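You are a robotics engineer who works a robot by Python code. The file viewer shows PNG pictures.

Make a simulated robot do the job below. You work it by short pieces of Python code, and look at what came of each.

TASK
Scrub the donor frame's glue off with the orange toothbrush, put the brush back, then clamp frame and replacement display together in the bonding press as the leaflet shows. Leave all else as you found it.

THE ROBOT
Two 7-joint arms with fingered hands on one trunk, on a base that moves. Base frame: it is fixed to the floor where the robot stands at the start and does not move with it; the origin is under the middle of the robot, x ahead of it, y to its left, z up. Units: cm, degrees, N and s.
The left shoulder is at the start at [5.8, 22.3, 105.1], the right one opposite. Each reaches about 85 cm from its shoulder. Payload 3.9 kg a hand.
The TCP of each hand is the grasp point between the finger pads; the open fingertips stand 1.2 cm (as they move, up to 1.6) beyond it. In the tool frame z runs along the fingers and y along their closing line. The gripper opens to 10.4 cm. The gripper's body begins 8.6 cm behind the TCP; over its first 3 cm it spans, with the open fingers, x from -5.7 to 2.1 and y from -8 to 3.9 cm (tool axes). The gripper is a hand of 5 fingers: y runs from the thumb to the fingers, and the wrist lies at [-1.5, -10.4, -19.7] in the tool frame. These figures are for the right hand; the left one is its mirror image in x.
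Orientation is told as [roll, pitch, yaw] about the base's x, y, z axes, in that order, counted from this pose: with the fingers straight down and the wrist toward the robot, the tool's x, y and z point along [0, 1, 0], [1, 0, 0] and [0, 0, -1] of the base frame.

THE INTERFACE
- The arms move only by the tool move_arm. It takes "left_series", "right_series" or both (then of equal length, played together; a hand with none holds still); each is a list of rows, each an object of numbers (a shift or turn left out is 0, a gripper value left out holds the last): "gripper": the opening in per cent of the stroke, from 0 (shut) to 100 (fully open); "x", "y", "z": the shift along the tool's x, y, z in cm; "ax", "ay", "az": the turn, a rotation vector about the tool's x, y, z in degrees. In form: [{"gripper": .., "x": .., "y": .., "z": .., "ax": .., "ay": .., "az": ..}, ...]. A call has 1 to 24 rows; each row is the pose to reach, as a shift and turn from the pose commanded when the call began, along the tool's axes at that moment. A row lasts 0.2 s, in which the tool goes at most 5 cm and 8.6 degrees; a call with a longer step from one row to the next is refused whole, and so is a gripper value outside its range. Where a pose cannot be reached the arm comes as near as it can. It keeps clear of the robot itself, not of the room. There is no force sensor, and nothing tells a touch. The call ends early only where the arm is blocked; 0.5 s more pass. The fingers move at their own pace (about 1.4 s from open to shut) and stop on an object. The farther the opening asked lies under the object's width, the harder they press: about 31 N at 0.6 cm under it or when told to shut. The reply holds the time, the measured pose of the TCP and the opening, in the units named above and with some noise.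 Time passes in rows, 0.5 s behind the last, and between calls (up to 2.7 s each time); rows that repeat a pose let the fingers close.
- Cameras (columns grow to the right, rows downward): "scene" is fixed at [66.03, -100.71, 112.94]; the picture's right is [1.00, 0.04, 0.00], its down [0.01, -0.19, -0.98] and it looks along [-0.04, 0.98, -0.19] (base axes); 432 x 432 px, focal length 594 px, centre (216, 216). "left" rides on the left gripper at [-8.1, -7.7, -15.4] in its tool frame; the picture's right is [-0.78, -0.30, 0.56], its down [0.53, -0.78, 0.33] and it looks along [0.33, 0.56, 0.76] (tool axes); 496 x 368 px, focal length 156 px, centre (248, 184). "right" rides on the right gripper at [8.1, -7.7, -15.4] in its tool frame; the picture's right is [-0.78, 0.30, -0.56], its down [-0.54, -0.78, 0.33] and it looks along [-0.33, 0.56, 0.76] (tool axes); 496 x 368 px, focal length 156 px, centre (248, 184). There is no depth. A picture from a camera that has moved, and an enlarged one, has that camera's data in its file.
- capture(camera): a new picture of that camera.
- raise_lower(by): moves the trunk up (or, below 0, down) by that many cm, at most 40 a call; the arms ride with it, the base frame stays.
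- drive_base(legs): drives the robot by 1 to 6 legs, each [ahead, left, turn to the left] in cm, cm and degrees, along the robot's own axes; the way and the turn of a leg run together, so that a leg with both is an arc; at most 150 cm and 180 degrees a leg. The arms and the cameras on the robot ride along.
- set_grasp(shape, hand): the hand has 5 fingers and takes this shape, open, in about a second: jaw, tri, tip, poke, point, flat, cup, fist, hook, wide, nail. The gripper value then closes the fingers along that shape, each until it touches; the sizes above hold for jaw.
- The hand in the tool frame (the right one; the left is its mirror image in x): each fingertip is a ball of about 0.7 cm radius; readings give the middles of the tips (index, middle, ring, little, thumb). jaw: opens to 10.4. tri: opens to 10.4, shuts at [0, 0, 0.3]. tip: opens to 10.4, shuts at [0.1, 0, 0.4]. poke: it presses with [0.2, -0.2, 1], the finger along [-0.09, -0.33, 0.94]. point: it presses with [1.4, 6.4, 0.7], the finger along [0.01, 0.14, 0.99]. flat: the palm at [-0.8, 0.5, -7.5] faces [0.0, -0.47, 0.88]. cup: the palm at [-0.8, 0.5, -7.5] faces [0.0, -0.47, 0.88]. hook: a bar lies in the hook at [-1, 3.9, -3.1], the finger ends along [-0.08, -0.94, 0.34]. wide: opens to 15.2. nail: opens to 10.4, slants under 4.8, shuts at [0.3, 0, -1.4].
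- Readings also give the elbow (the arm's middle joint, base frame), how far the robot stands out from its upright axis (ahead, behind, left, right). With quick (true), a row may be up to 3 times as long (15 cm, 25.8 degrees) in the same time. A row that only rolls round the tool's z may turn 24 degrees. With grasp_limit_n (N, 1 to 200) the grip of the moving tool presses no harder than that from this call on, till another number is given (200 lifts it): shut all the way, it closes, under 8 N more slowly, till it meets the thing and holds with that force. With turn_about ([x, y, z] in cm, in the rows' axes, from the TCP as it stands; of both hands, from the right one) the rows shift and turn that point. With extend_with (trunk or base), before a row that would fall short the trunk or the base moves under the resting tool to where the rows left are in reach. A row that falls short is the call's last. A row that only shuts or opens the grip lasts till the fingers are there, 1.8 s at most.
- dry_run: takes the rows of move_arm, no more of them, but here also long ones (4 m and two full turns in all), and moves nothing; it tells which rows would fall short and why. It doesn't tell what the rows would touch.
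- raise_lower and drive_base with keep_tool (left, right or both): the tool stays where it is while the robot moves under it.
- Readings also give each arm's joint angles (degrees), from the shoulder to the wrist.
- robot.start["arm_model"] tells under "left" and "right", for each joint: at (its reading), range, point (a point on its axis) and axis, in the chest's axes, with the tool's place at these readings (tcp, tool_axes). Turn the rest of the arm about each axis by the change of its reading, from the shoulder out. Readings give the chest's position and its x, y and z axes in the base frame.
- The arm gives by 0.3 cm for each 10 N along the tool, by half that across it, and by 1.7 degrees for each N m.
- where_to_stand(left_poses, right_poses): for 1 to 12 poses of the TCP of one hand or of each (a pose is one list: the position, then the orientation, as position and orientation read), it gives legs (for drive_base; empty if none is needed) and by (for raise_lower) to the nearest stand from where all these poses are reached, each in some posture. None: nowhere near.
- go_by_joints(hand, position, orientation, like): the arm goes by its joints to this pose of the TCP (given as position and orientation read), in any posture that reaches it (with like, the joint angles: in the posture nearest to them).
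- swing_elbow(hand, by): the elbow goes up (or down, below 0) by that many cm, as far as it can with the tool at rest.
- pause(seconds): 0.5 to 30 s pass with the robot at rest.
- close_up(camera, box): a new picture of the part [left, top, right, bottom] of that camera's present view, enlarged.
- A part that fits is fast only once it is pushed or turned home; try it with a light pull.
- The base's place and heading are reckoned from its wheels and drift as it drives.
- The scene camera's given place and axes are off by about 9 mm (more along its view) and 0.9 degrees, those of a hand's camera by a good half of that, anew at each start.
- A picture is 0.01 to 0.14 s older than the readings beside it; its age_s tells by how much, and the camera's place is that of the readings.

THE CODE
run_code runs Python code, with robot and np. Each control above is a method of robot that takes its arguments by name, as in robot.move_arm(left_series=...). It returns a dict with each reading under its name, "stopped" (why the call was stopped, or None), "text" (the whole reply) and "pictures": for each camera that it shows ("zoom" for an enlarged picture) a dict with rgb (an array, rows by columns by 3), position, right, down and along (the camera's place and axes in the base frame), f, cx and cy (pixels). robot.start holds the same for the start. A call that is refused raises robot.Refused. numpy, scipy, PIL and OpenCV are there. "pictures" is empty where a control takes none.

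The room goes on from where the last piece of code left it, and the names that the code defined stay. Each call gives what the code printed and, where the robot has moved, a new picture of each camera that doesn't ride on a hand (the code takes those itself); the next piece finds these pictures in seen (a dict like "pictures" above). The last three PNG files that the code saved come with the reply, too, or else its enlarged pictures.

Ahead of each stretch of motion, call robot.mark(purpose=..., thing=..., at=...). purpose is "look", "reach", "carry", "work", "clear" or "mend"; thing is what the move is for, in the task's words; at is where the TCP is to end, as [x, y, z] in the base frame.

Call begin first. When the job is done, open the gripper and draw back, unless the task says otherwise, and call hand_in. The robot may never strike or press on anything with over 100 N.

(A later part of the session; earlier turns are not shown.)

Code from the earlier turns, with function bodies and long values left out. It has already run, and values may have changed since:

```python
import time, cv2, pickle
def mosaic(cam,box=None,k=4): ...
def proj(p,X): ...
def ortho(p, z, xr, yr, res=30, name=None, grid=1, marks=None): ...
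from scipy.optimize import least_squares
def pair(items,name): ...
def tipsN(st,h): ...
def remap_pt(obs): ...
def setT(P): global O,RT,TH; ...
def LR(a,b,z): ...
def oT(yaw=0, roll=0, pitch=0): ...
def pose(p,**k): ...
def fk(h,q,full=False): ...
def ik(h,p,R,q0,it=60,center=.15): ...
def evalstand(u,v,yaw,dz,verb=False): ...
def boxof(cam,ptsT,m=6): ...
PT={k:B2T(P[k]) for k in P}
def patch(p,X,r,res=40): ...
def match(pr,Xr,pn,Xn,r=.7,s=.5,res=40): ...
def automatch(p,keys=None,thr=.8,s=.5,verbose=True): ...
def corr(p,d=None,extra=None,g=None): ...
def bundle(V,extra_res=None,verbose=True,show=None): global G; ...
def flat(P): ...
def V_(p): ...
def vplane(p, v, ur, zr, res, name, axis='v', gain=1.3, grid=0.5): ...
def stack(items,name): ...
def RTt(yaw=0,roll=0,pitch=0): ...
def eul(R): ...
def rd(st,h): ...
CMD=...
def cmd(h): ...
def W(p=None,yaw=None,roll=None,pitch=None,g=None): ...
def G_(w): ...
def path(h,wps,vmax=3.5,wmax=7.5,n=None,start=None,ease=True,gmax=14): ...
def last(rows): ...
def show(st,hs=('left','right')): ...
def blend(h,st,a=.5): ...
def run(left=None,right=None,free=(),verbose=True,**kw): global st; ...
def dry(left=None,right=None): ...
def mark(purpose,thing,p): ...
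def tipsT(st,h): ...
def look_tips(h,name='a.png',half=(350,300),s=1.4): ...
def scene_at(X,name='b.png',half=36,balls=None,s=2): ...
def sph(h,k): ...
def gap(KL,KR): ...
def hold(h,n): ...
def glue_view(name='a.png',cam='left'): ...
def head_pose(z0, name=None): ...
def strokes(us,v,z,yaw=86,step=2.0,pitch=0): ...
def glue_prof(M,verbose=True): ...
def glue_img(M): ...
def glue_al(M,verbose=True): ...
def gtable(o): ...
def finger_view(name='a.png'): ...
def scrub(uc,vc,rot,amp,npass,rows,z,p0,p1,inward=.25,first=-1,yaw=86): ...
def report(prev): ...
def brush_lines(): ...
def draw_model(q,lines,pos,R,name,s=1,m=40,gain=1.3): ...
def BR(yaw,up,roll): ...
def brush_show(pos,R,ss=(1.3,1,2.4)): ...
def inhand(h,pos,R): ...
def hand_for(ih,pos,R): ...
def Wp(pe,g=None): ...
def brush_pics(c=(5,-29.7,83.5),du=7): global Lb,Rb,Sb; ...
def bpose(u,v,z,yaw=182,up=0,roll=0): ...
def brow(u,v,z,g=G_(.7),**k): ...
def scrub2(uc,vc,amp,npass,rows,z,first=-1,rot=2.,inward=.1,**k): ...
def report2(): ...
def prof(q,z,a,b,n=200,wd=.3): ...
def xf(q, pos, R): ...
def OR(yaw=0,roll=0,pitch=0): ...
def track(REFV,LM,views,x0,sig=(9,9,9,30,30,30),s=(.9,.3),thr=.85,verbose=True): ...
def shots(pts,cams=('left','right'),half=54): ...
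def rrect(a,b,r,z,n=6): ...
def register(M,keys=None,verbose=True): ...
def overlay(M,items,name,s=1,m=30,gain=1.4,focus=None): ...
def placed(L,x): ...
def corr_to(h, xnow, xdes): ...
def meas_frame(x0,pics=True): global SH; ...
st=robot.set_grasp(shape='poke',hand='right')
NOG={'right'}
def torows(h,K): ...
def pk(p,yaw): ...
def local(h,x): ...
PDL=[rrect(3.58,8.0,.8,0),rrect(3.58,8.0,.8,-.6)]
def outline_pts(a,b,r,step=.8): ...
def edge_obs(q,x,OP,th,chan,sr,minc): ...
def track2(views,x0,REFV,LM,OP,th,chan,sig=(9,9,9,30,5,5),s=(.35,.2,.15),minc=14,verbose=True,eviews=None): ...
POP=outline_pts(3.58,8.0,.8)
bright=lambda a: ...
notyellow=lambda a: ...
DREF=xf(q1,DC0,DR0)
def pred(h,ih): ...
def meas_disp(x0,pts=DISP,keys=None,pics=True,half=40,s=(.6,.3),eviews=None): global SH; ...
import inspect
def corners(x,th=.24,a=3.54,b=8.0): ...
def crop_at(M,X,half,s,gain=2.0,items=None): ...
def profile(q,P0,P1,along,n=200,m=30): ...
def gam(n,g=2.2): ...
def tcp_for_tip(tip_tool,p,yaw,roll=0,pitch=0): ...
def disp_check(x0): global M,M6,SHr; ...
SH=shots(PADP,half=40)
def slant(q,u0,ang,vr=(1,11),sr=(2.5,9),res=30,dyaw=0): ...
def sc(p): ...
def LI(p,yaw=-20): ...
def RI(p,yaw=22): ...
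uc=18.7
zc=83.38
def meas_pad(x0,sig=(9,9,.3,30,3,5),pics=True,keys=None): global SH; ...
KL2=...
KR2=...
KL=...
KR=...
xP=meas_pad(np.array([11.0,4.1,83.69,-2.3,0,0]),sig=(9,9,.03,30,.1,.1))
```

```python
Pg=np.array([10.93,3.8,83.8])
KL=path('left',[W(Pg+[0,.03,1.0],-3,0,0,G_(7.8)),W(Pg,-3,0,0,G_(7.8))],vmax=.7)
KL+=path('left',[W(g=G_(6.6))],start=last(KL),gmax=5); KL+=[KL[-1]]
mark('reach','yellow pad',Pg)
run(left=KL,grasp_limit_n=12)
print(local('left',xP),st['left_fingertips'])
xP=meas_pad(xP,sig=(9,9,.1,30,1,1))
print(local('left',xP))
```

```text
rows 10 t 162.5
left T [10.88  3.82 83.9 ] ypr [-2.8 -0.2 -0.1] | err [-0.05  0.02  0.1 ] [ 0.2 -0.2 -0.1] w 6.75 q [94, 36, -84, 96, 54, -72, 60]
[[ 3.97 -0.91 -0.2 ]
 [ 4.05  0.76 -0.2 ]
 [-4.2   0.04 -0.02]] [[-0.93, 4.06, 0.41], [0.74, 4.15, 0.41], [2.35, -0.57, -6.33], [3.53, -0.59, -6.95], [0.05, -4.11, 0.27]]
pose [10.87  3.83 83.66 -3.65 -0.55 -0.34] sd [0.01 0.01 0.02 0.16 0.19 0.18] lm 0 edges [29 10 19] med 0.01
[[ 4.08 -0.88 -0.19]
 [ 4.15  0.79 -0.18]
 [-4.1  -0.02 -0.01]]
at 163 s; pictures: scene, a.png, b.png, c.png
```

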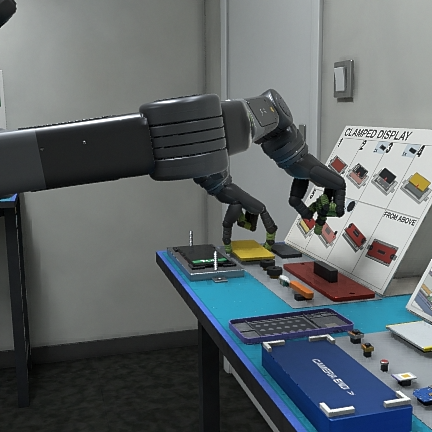

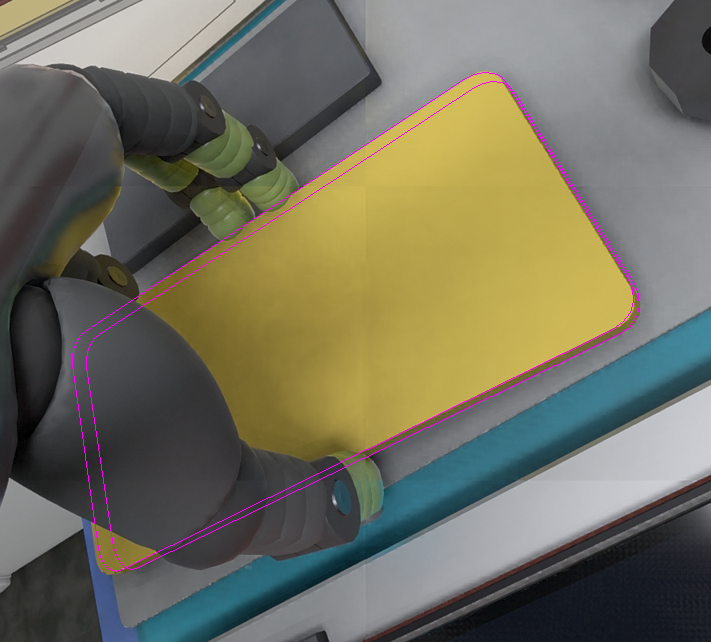

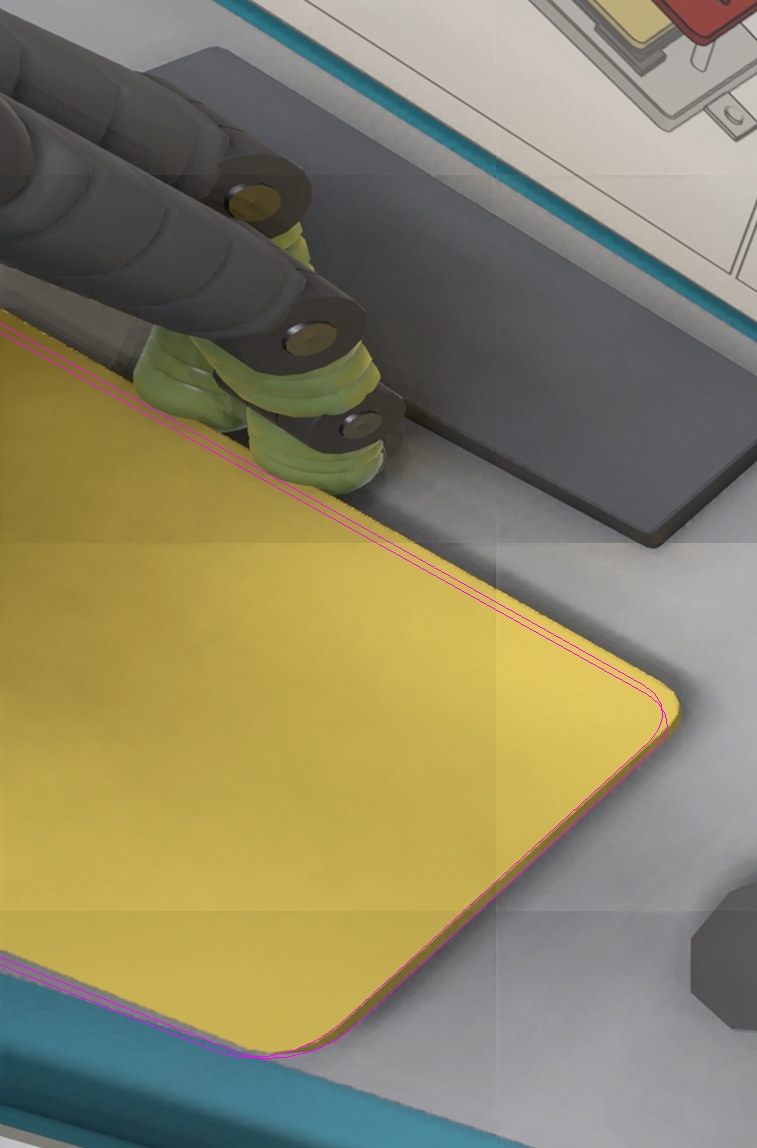

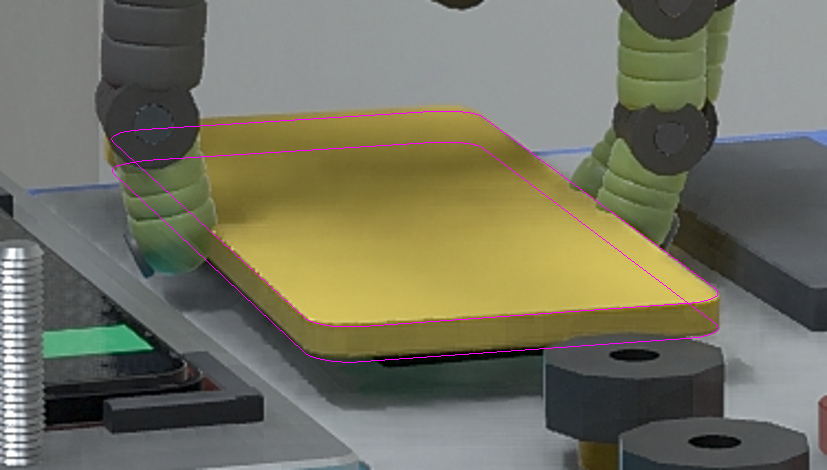

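```python
xP=np.array([10.88,3.85,83.68,-3.2,0,0])
ihP=inhand('left',xP[:3],OR(*xP[3:]))
XS=[(10.6,3.5,85.0,-3,0,0),(7.5,1.1,86.1,-1.8,0,0),(2.5,0.05,86.1,-.3,0,0),(-.03,-.05,85.4,0,0,0)]
wps=[Wp(hand_for(ihP,x[:3],OR(*x[3:]))) for x in XS]
KL=path('left',wps,vmax=1.9,wmax=3)
print(len(KL),gap(KL,hold('right',1)))
mark('carry','yellow pad',wps[-1]['p'])
run(left=KL)
xp=pred('left',ihP); print(xp.round(2))
def meas_pad2(x0,sig=(9,9,.3,30,3,5)):
    global SH
    pts=np.array([x0[:3]+np.array([a,b,0]) for a in(-6,6) for b in(-11,11)])
    SH=shots(pts,cams=('left',),half=40)
    register(SH['left'],verbose=True)
    x=track2([V_(SH[c]) for c in SH],np.array(x0),DREF,[],POP,.6,notyellow,sig=sig)
    for c,n,s_ in (('left','a',1),('scene','c',2.8)): overlay(SH[c],placed(PDL,x),n+'.png',s_,m=90 if c!='scene' else 50)
    return x
xP=meas_pad2(xp)
print(local('left',xP))
```

```text
9 [ 5.1  4.4  4.4  5.2  6.5  7.9  9.4 11.1 11.7]
rows 9 t 165.1
left T [-0.04 -0.09 85.61] ypr [ 0.5 -0.3 -0.1] | err [-0.01 -0.01 -0.01] [ 0.1 -0.1 -0. ] w 6.71 q [96, 37, -85, 119, 52, -88, 81]
[-0.04 -0.07 85.39  0.1  -0.1  -0.  ]

pose [-0.12  0.1  85.59  0.11 -0.4  -0.59] sd [0.02 0.01 0.02 0.16 0.21 0.24] lm 0 edges [28 17] med 0.006
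[[ 4.2  -0.95 -0.37]
 [ 4.16  0.75 -0.42]
 [-4.06 -0.31 -0.28]]
at 165 s; pictures: scene, a.png, c.png
```

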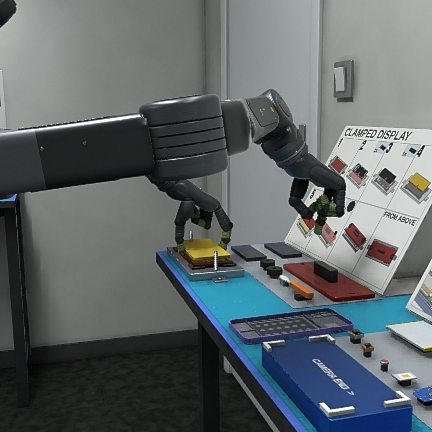

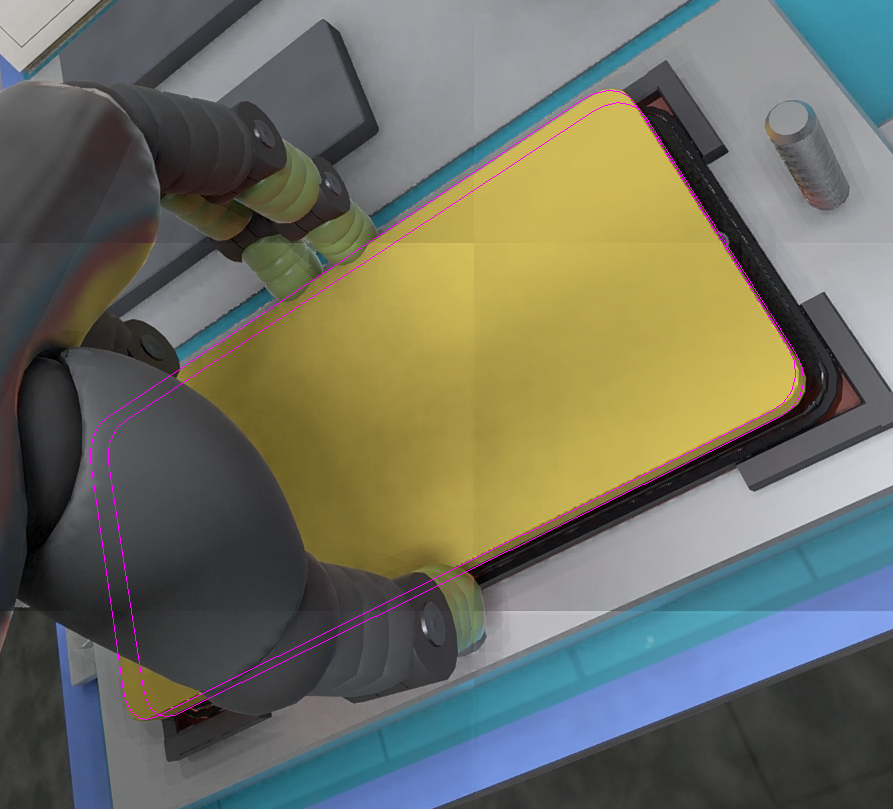

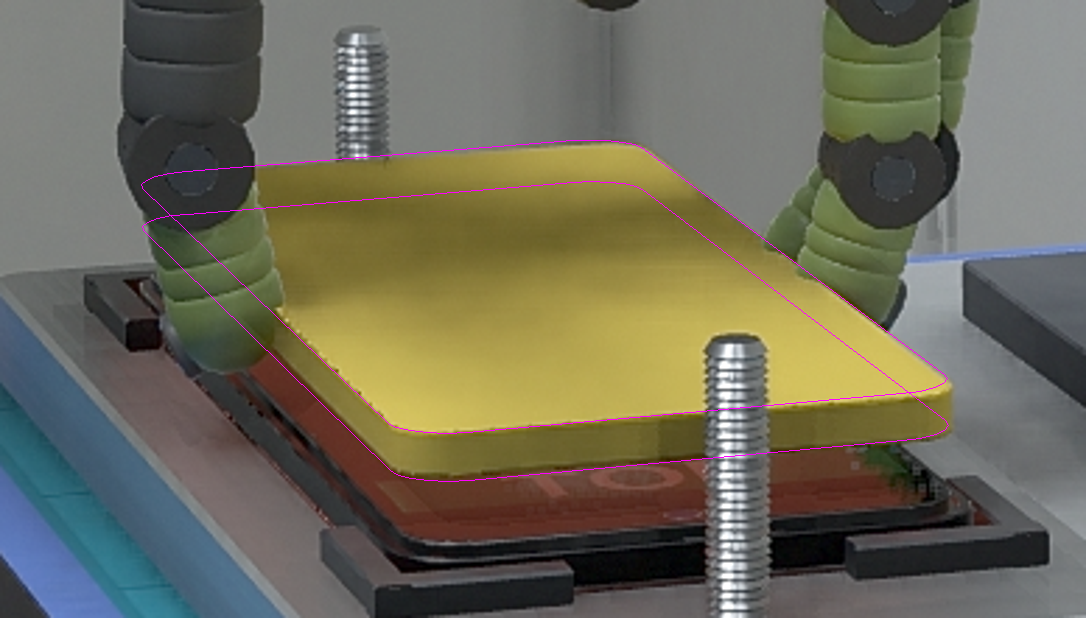

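```python
p,e,g=cmd('left')
w=W(p+[.06,-.1,-.62],e[0]-.1,e[1]+.2,e[2]+.3)
KL=path('left',[w],vmax=.35)
KL+=path('left',[W(g=G_(8.3))],start=last(KL),gmax=5)
KL2=path('left',[W(w['p']+[.1,.1,2.6]),W([3,5,91],-8,0,0),W([10.5,17.5,90.5],-32,0,0,G_(4.4))],start=last(KL),vmax=3)
print(len(KL),len(KL2))
mark('carry','yellow pad',w['p'])
run(left=KL)
xP=meas_pad2(np.array([-.04,-.03,84.86,0,0,0]),sig=(9,9,.05,30,.3,.3))
# planned right pose over the press with the plate
kR=np.r_[0,0,89.8,0,0,0,0]; print(gap([KL2[-1]],[kR]), gap([KL2[-1]],[np.r_[0,0,87.2,0,0,0,0]]), (KL2[-1][:3]+RTt(*KL2[-1][3:6])@np.array([-8.1,-7.7,-15.4])).round(1))
```

```text
9 10
rows 9 t 167.8
left T [-0.01 -0.27 85.18] ypr [ 0.1 -0.3  0.3] | err [-0.05 -0.09  0.18] [-0.2 -0.3  0.1] w 8.2 q [95, 37, -85, 119, 52, -87, 81]

pose [-0.01 -0.07 84.83 -0.26 -0.22 -1.2 ] sd [0.01 0.01 0.02 0.15 0.25 0.19] lm 0 edges [35 26] med 0.011
[3.9] [4.4] [ -0.3  14.7 105.9]
at 168 s; pictures: scene, a.png, c.png
```

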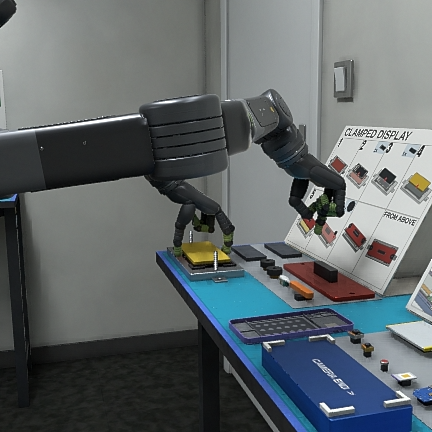

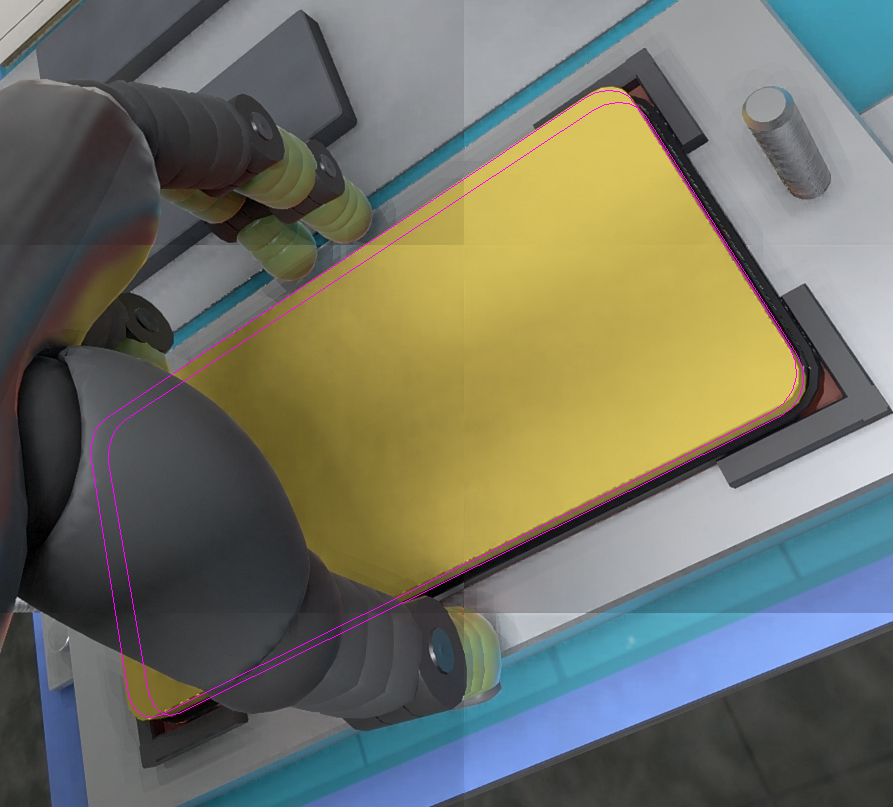

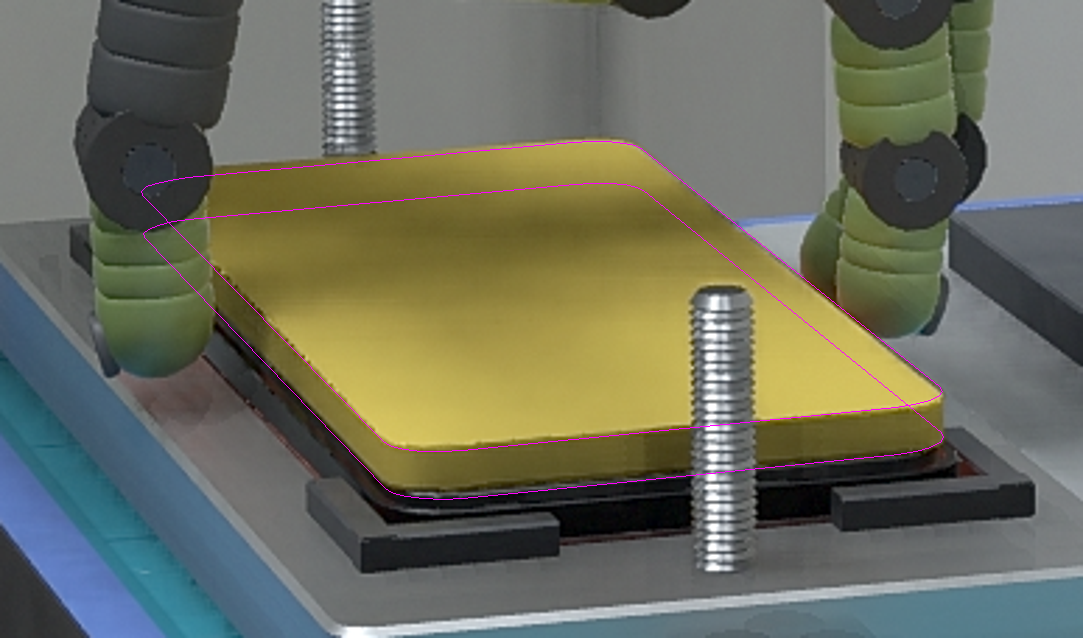

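```python
PLP=np.array([[17.6+a,-18.9+b,83.0] for a in(-9,6) for b in(-13,13)])
MRp=mosaic('right',boxof('right',PLP),6); register(MRp)
qr=V_(MRp); print(qr['position'])
ortho(qr,83.03,[12,23],[-32,-6],45,'/tmp/w/1.bmp'); ortho(qr,85.1,[14,21],[-32,-6],45,'/tmp/w/2.bmp'); stack(['/tmp/w/1.bmp','/tmp/w/2.bmp'],'a.png')
MSp=scene_at([17.6,-18.9,83.5],None,half=54); crop_at(MSp,[17.6,-18.9,83.5],(215,130),3,gain=1.8).save('b.png')
print({k:np.round(v,2) for k,v in PT.items()})
```

```text
nut1 [ 0.16 -0.18] 0.98; nut2 [ 0.14 -0.19] 0.98
  E [-0.14  0.08 -0.01  0.12  0.16  0.06] res 0.5
[  8.92909723 -10.00598137 106.17826599]
{'stud1': array([ 0.  ,  9.83, 86.97]), 'stud2': array([-0.  , -9.83, 86.99]), 'dot': array([-0.01, -7.49, 83.65]), 'bolt2': array([ -0.  , -12.44,  82.72]), 'nut1': array([10.73, -8.29, 84.01]), 'nut2': array([ 10.01, -13.65,  84.02]), 'dcam': array([11.16, -3.33, 83.31]), 'fa': array([ -2.2 , -15.55,  82.44]), 'fb': array([ -1.4 , -15.43,  82.43]), 'fc': array([ -4.31, -15.84,  82.44]), 'fd': array([ -2.8 , -29.44,  82.45]), 'fe': array([ -2.12, -29.32,  82.45]), 'fcam': array([ -1.38, -29.88,  82.47]), 'tc': array([-6.93, 14.15, 81.99]), 'g1': array([ 7.81, -2.26, 83.29]), 'g2': array([ 7.85, -0.69, 83.28]), 'g3': array([14.56, -0.55, 83.15]), 'g4': array([14.45, -2.12, 83.29]), 's1': array([  4.85, -18.96,  82.07]), 's2': array([  4.17, -15.01,  82.07]), 'ph1': array([17.64, -9.04, 83.04]), 'ph2': array([ 17.62, -28.68,  83.04]), 'bolt1': array([ 0.  , 12.41, 82.74]), 'tCA': array([-0.01,  3.99, 83.64]), 'tRA': array([-0.01,  0.59, 83.64]), 'tD': array([-0.  , -3.8 , 83.65]), 'TOP': array([11.09, -1.4 , 83.31]), 'fslot': array([ -2.  , -17.52,  82.42])}
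at 168 s; pictures: a.png, b.png
```

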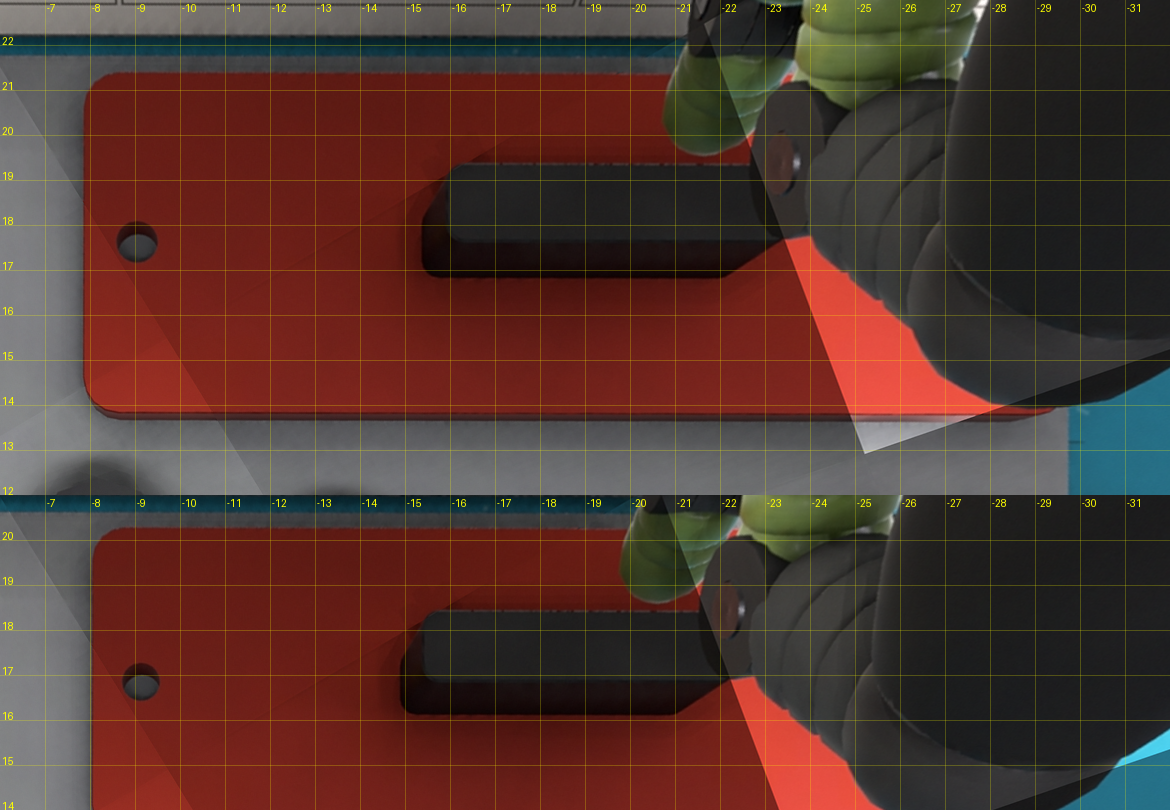

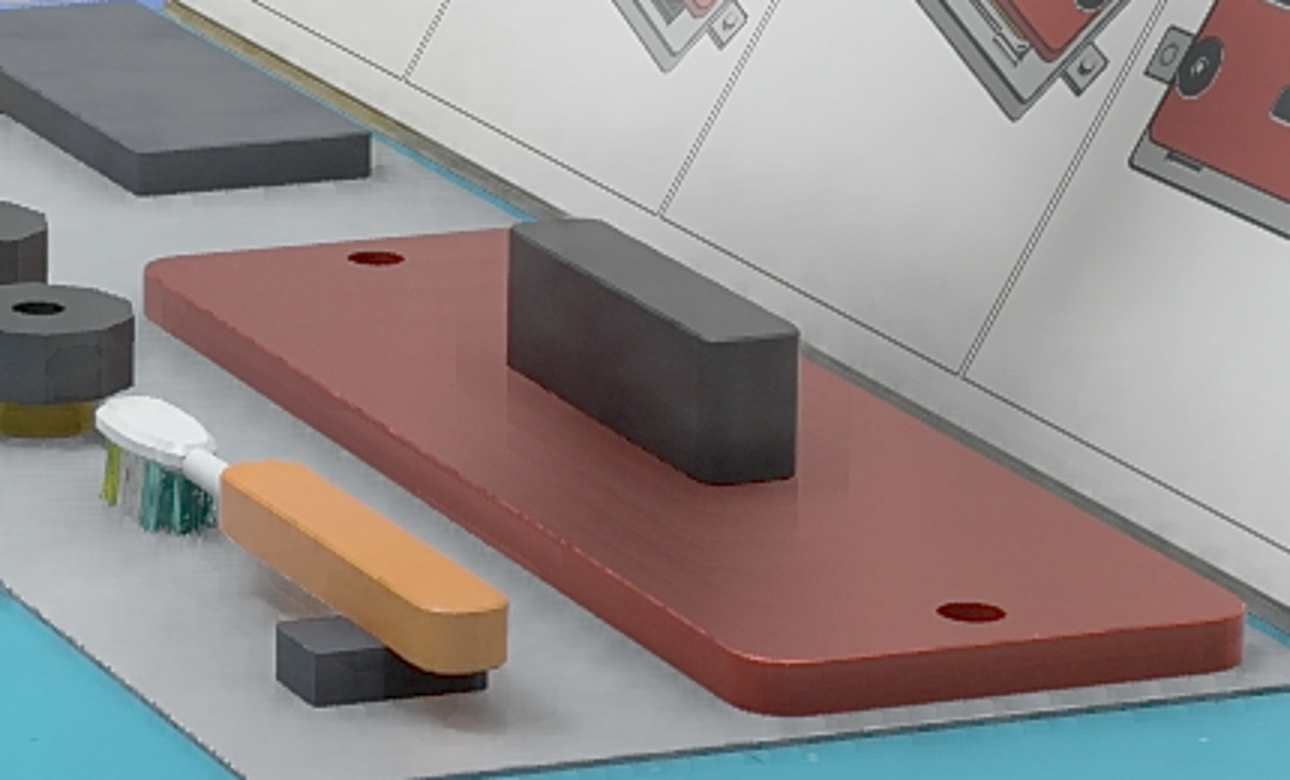

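```python
mark('reach','red plate',[17.75,-18.87,86.8])
st=robot.set_grasp(shape='tri',hand='right'); NOG.discard('right'); CMD['right'][2]=100.
print(st['right_width'],st['right_fingertips'])
KL2=path('left',[W(cmd('left')[0]+[.1,.1,2.6]),W([3,5,91],-8,0,0),W([10.8,17.7,90.5],-32,0,0,G_(4.4))],vmax=3)
KR=path('right',[W([17.5,-18.7,89],0,0,0,G_(6)),W([17.75,-18.87,86.6],0,0,0,G_(3.4))],vmax=1.5,n=len(KL2))
print(len(KL2),len(KR),gap(KL2,KR))
run(left=KL2,right=KR)
print(tipsT(st,'right').round(2))
MRp=mosaic('right',boxof('right',PLP),6); register(MRp)
PLL=[rrect(3.79,11.02,.8,0),rrect(3.79,11.02,.8,-.9),rrect(.8,3.5,.35,2.2),rrect(.8,3.5,.35,0)]+[np.array([[.45*np.cos(t),s*9.83+.45*np.sin(t),0] for t in np.linspace(0,2*np.pi,24)]) for s in(-1,1)]
PLO=outline_pts(3.79,11.02,.8)
notred=lambda a:-(a[:,0]-np.maximum(a[:,1],a[:,2]))/(a.sum(1)+30)*300
MSp=scene_at([17.6,-18.9,83.5],None,half=54)
xL=track2([V_(MRp),V_(MSp)],np.array([17.62,-18.87,83.03,0,0,0]),DREF,[],PLO,.9,notred,sig=(9,9,.03,30,.1,.1))
overlay(MRp,placed(PLL,xL),'a.png',1); overlay(MSp,placed(PLL,xL),'b.png',3)
print(local('right',xL))
```

```text
9.27 [[0.62, 5.3, 0.45], [-0.88, 5.09, 0.44], [-2.46, -0.65, -5.49], [-3.61, -0.8, -6.22], [0.14, -5.6, 0.19]]
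10 10 [11.5 10.7 10.8 11.4 12.6 14.2 16.1 18.4 21.  21.9]
rows 10 t 171.4
left T [10.74 17.43 90.5 ] ypr [-32.2  -0.1  -0.3] | err [-0.06 -0.27  0.  ] [-0.2 -0.1 -0.3] w 4.53 q [95, 54, -74, 87, 87, -65, -1]
right T [ 17.73 -18.72  86.49] ypr [-0.2  0.1 -0.2] | err [-0.02  0.15 -0.11] [-0.2  0.1 -0.2] w 3.24 q [103, 24, -94, 76, 62, -67, 60]
[[ 19.87 -17.82  86.07]
 [ 20.12 -19.62  86.22]
 [ 16.95 -21.24  92.14]
 [ 16.9  -22.33  92.7 ]
 [ 15.72 -18.68  86.21]]
nut1 [ 0.06 -0.12] 0.99; nut2 [ 0.05 -0.11] 0.97
  E [-0.07  0.07  0.02  0.08  0.07  0.02] res 0.3
pose [ 17.8  -18.86  82.86  -0.1   -0.02   3.36] sd [0.01 0.01 0.01 0.05 0.07 0.14] lm 0 edges [55 25] med 0.003
[[ 1.88  1.04  3.32]
 [ 2.13 -0.76  3.48]
 [-2.28  0.18  3.22]]
at 171 s; pictures: scene, a.png, b.png
```

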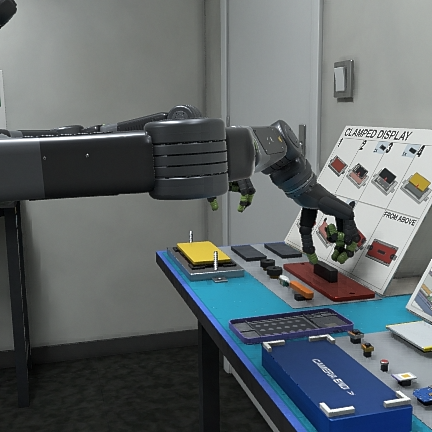

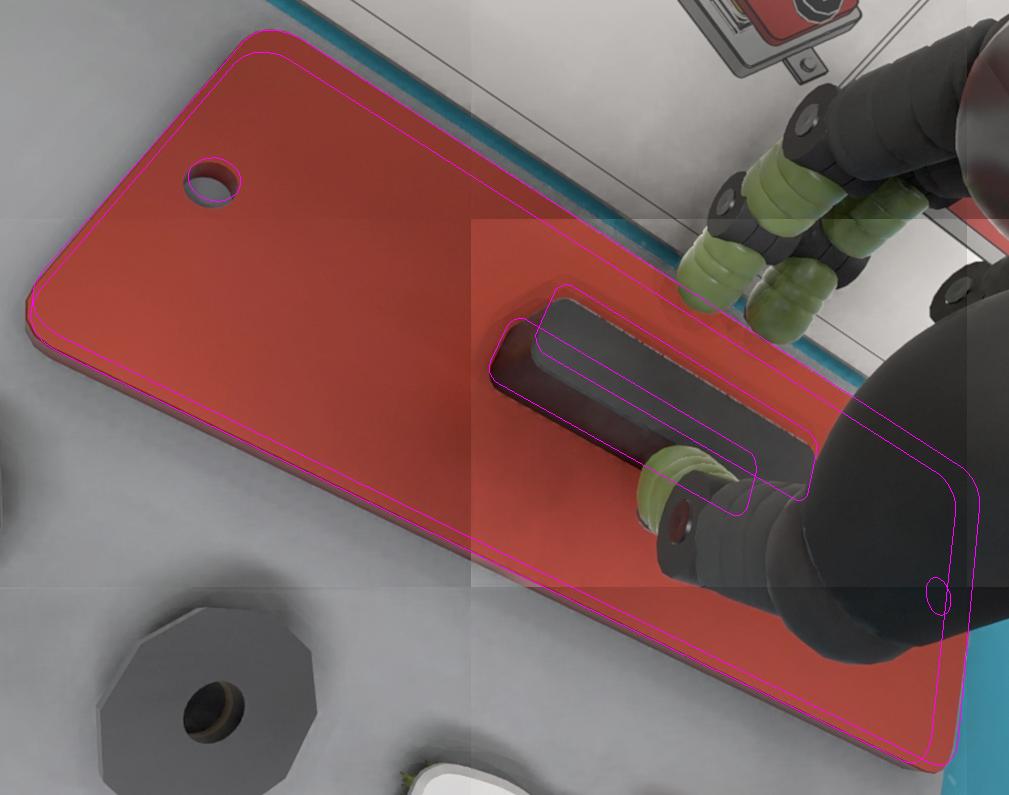

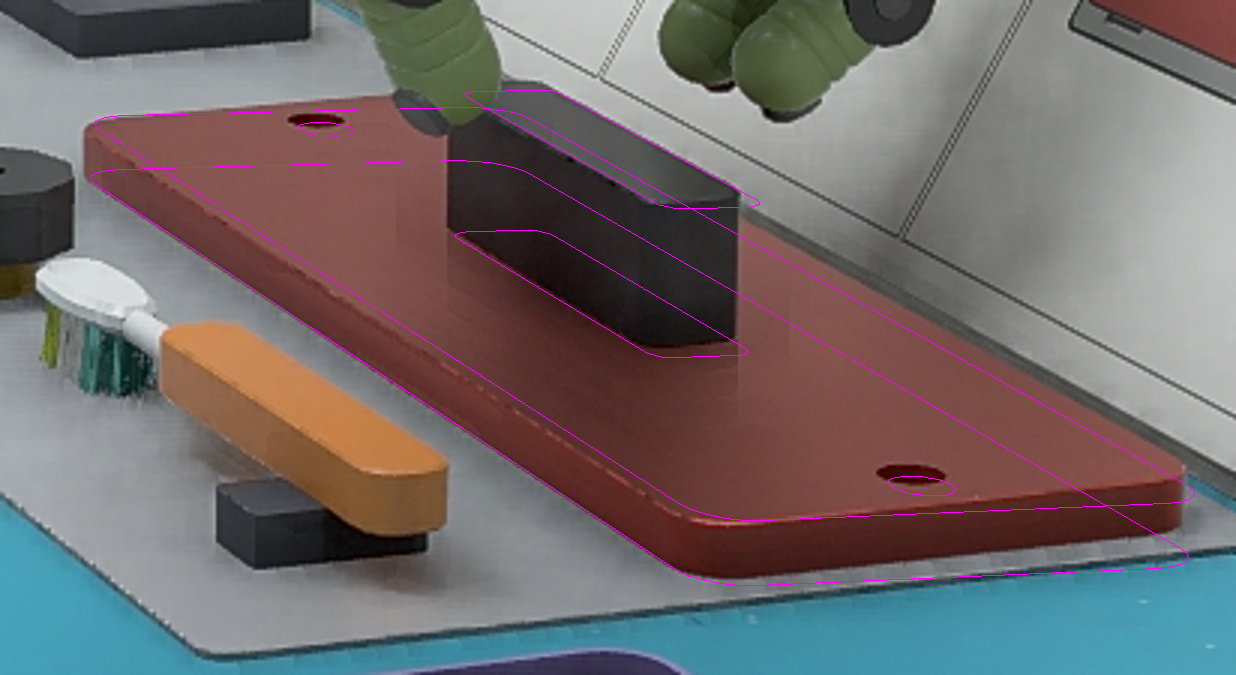

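```python
xL=np.array([17.62,-18.87,83.03,0,0,0])
Pg=np.array([17.76,-18.97,84.55])
KR=path('right',[W(Pg,0.2,0,0.1,G_(3.2))],vmax=.8)
KR+=path('right',[W(g=G_(.6))],start=last(KR),gmax=9); KR+=[KR[-1]]*2
mark('reach','red plate',Pg)
run(right=KR,grasp_limit_n=35)
print(local('right',xL),st['right_fingertips'])
MRp=mosaic('right',boxof('right',PLP),6); register(MRp); MSp=scene_at([17.6,-18.9,83.5],None,half=54)
overlay(MRp,placed(PLL,xL),'a.png',1); overlay(MSp,placed(PLL,xL),'b.png',3)
```

```text
rows 12 t 175.1
right T [ 17.84 -18.91  84.46] ypr [-0.2 -0.  -0.3] | err [ 0.08  0.06 -0.09] [-0.4 -0.  -0.4] w 1.42 q [101, 24, -94, 76, 60, -66, 60]
[[ 1.62  0.89  1.24]
 [ 1.67 -0.83  1.2 ]
 [-0.79  0.09  1.17]] [[0.93, 1.4, 0.2], [-0.79, 1.45, 0.24], [-2.51, -0.63, -6.57], [-3.71, -0.65, -7.0], [0.13, -1.01, 0.25]]
nut1 [ 0.02 -0.09] 0.98; nut2 [ 0.04 -0.05] 0.97
  E [-0.04  0.04  0.07  0.05  0.04 -0.06] res 0.5
at 175 s; pictures: scene, a.png, b.png
```

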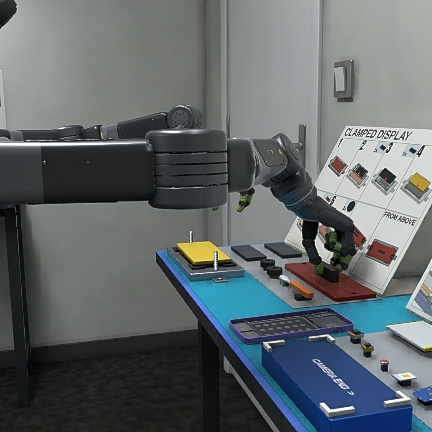

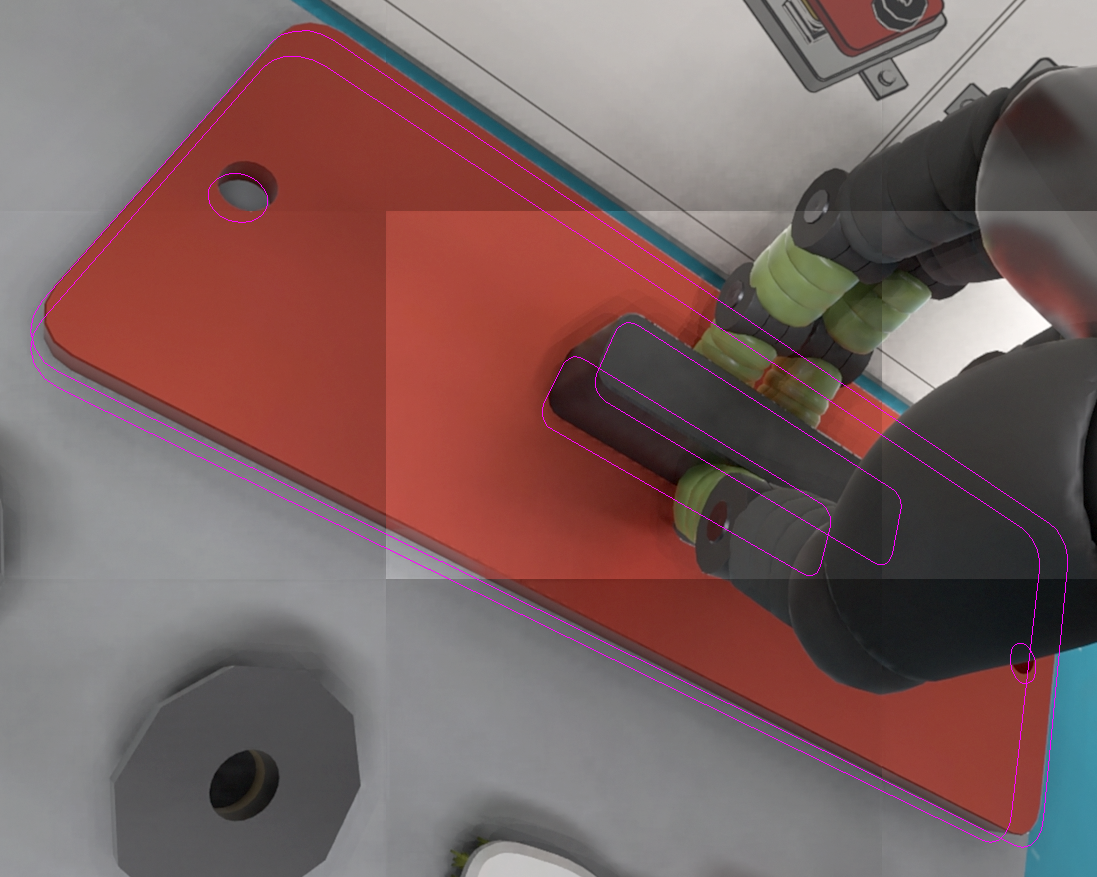

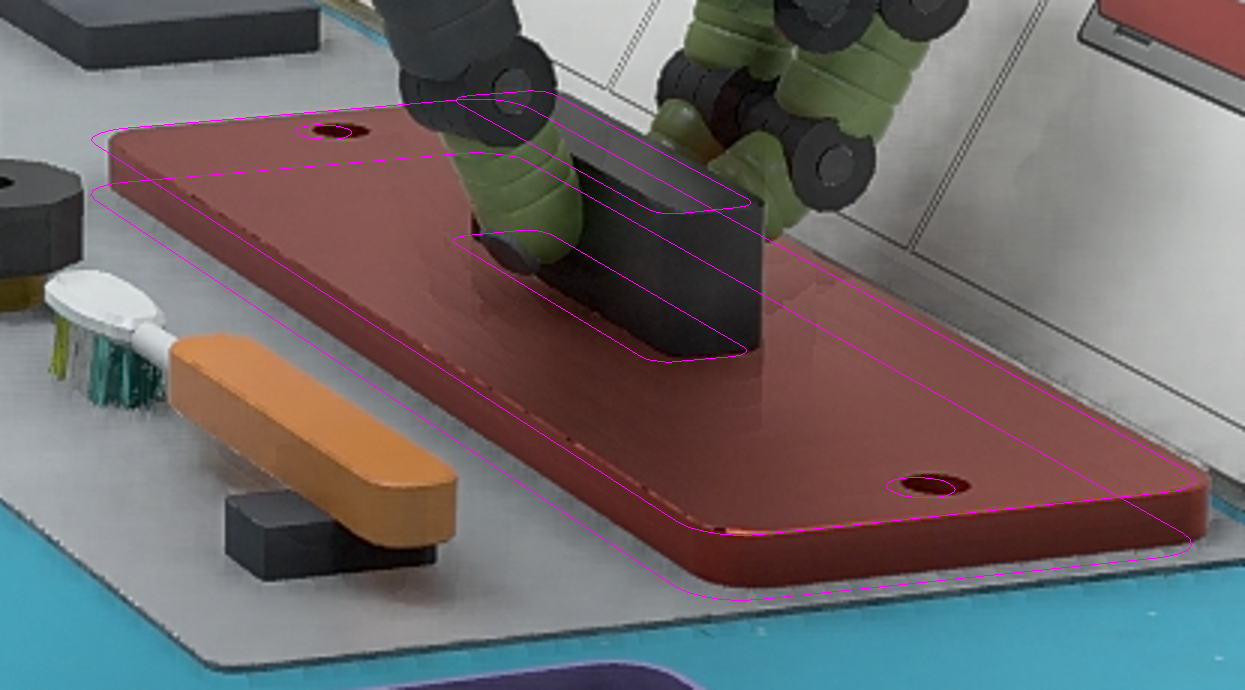

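```python
HOLE=[(np.array([.45*np.cos(t),s*9.83+.45*np.sin(t),0]),-np.array([np.cos(t),np.sin(t),0])) for s in(-1,1) for t in np.radians(np.arange(0,360,30))]
redtop=lambda a:-(a[:,0]-.5*(a[:,1]+a[:,2]))
def eobs(q,x,OP,th,chan,sr,minc,wid=.15):
    R=OR(*x[3:]); cam=R.T@(q['position']-x[:3]); out=[]; H,Wd=q['rgb'].shape[:2]
    for p,n in OP:
        pp=p-[0,0,th] if n@(cam-p)>0 else p.copy()
        t=np.linspace(-sr-.1,sr+.1,61); tg=np.array([-n[1],n[0],0]); acc=0; ok=True
        for o in (-wid,0,wid):
            uv=(proj(q,x[:3]+(pp+np.outer(t,n)+o*tg)@R.T)-.5).astype(np.float32)
            if uv.min()<0 or uv[:,0].max()>Wd-1 or uv[:,1].max()>H-1: ok=False; break
            acc=acc+cv2.remap(q['rgb'],uv[None,:,0],uv[None,:,1],cv2.INTER_LINEAR)[0].astype(float)/3
        if not ok: continue
        a0=acc[:6].mean(0)
        if not (a0[0]>1.35*a0[1] and a0[0]>35): continue      # must start on the red plate
        g=np.convolve(chan(acc),[1,1,1,0,-1,-1,-1],'same'); g[:5]=g[-5:]=0
        i=g.argmax()
        if g[i]<minc*3 or i<6 or i>54: continue
        w=np.clip(g[i-3:i+4]-g[i]*.5,0,None); ti=(w@t[i-3:i+4])/w.sum()
        out.append((pp,n,proj(q,x[:3]+R@(pp+ti*n)),ti))
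    return out
def track_plate(Ms,x0,sig=(9,9,9,30,5,5),s=(.45,.25,.15),verbose=True):
    x=np.array(x0,float); x0=x.copy(); Vs=[V_(M) for M in Ms]
    for sr in s:
        eo=[]
        for vi,(M,q) in enumerate(zip(Ms,Vs)):
            if M['cam']=='scene': eo+=[(vi,)+e for e in eobs(q,x,PLO,.9,notred,sr,8)]
            else: eo+=[(vi,)+e for e in eobs(q,x,PLO,0,redtop,sr,6)]
            if sr<.3: eo+=[(vi,)+e for e in eobs(q,x,HOLE,0,(lambda a:-a[:,0]) if M['cam']=='scene' else redtop,sr,5,.03)]
        def f(x):
            R=OR(*x[3:]); r=[]
            for vi,pp,n,uv,ti in eo:
                a=proj(Vs[vi],x[:3]+np.array([pp,pp+.1*np.array([-n[1],n[0],0])])@R.T); d=a[1]-a[0]; d/=np.linalg.norm(d); e=uv-a[0]
                r.append((e[0]*d[1]-e[1]*d[0])*np.linalg.norm(x[:3]-Vs[vi]['position'])/Vs[vi]['f']/.03)
            return np.r_[r,(x-x0)/np.array(sig)]
        sol=least_squares(f,x,loss='cauchy'); x=sol.x
    if verbose:
        sd=np.sqrt(np.diag(np.linalg.pinv(sol.jac.T@sol.jac)))
        print('plate',x.round(2),'sd',sd.round(2),'edges',np.bincount([e[0] for e in eo],minlength=len(Vs)),'med',round(float(np.median(np.abs(sol.fun))*.03),3))
    return x
xL=track_plate([MRp,MSp],[17.88,-18.87,83.05,0,0,0])
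overlay(MRp,placed(PLL,xL),'a.png',1); overlay(MSp,placed(PLL,xL),'b.png',3)
print(local('right',xL))
```

```text
plate [ 17.82 -18.9   83.15  -0.24  -0.03   1.41] sd [0.01 0.01 0.01 0.05 0.06 0.09] edges [64 53] med 0.008
[[ 1.39  0.92  1.15]
 [ 1.44 -0.8   1.11]
 [-1.02  0.12  1.03]]
at 175 s; pictures: a.png, b.png
```

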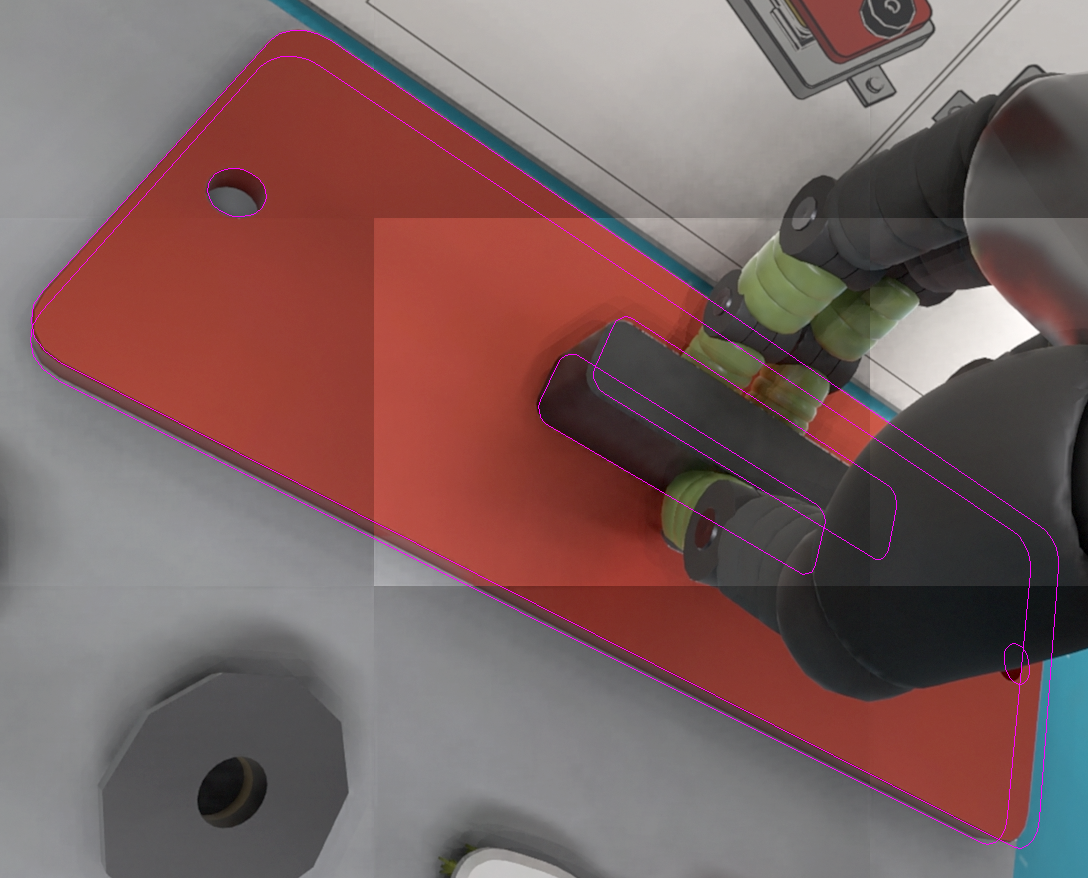

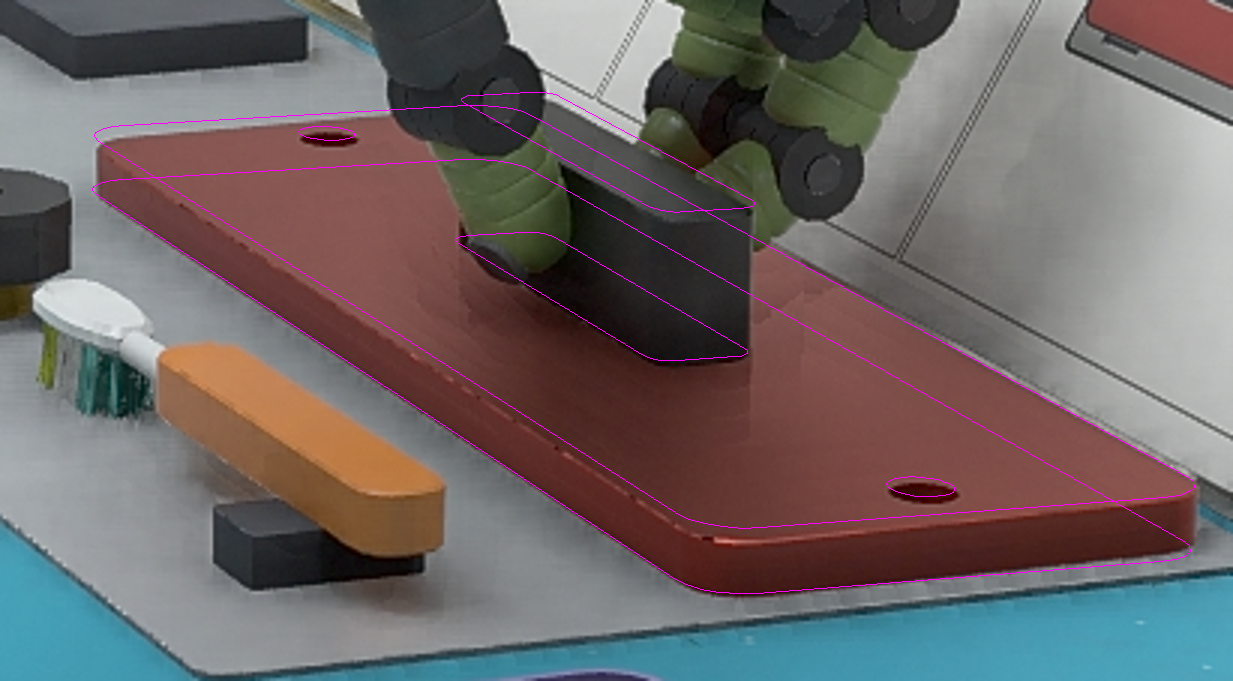

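```python
src=inspect.getsource(track_plate).replace('PLO,.9,notred','PLO,THP,notred'); exec(src)
for THP in (.75,.8,.85):
    xL=track_plate([MRp,MSp],[17.88,-18.87,83.05,0,0,0])
THP=.8
xL=track_plate([MRp,MSp],[17.88,-18.87,83.05,0,0,0])
PLL[1]=rrect(3.79,11.02,.8,-THP)
overlay(MRp,placed(PLL,xL),'a.png',1); overlay(MSp,placed(PLL,xL),'b.png',3)
```

```text
plate [ 17.87 -18.87  83.04  -0.23  -0.05   0.21] sd [0.01 0.01 0.01 0.04 0.04 0.09] edges [71 70] med 0.007
plate [ 17.86 -18.88  83.06  -0.24  -0.08   0.61] sd [0.01 0.01 0.01 0.04 0.04 0.09] edges [69 71] med 0.009
plate [ 17.85 -18.89  83.09  -0.25  -0.11   1.02] sd [0.01 0.01 0.01 0.05 0.06 0.1 ] edges [66 69] med 0.012
plate [ 17.86 -18.88  83.06  -0.24  -0.08   0.61] sd [0.01 0.01 0.01 0.04 0.04 0.09] edges [69 71] med 0.009
at 175 s; pictures: a.png, b.png
```

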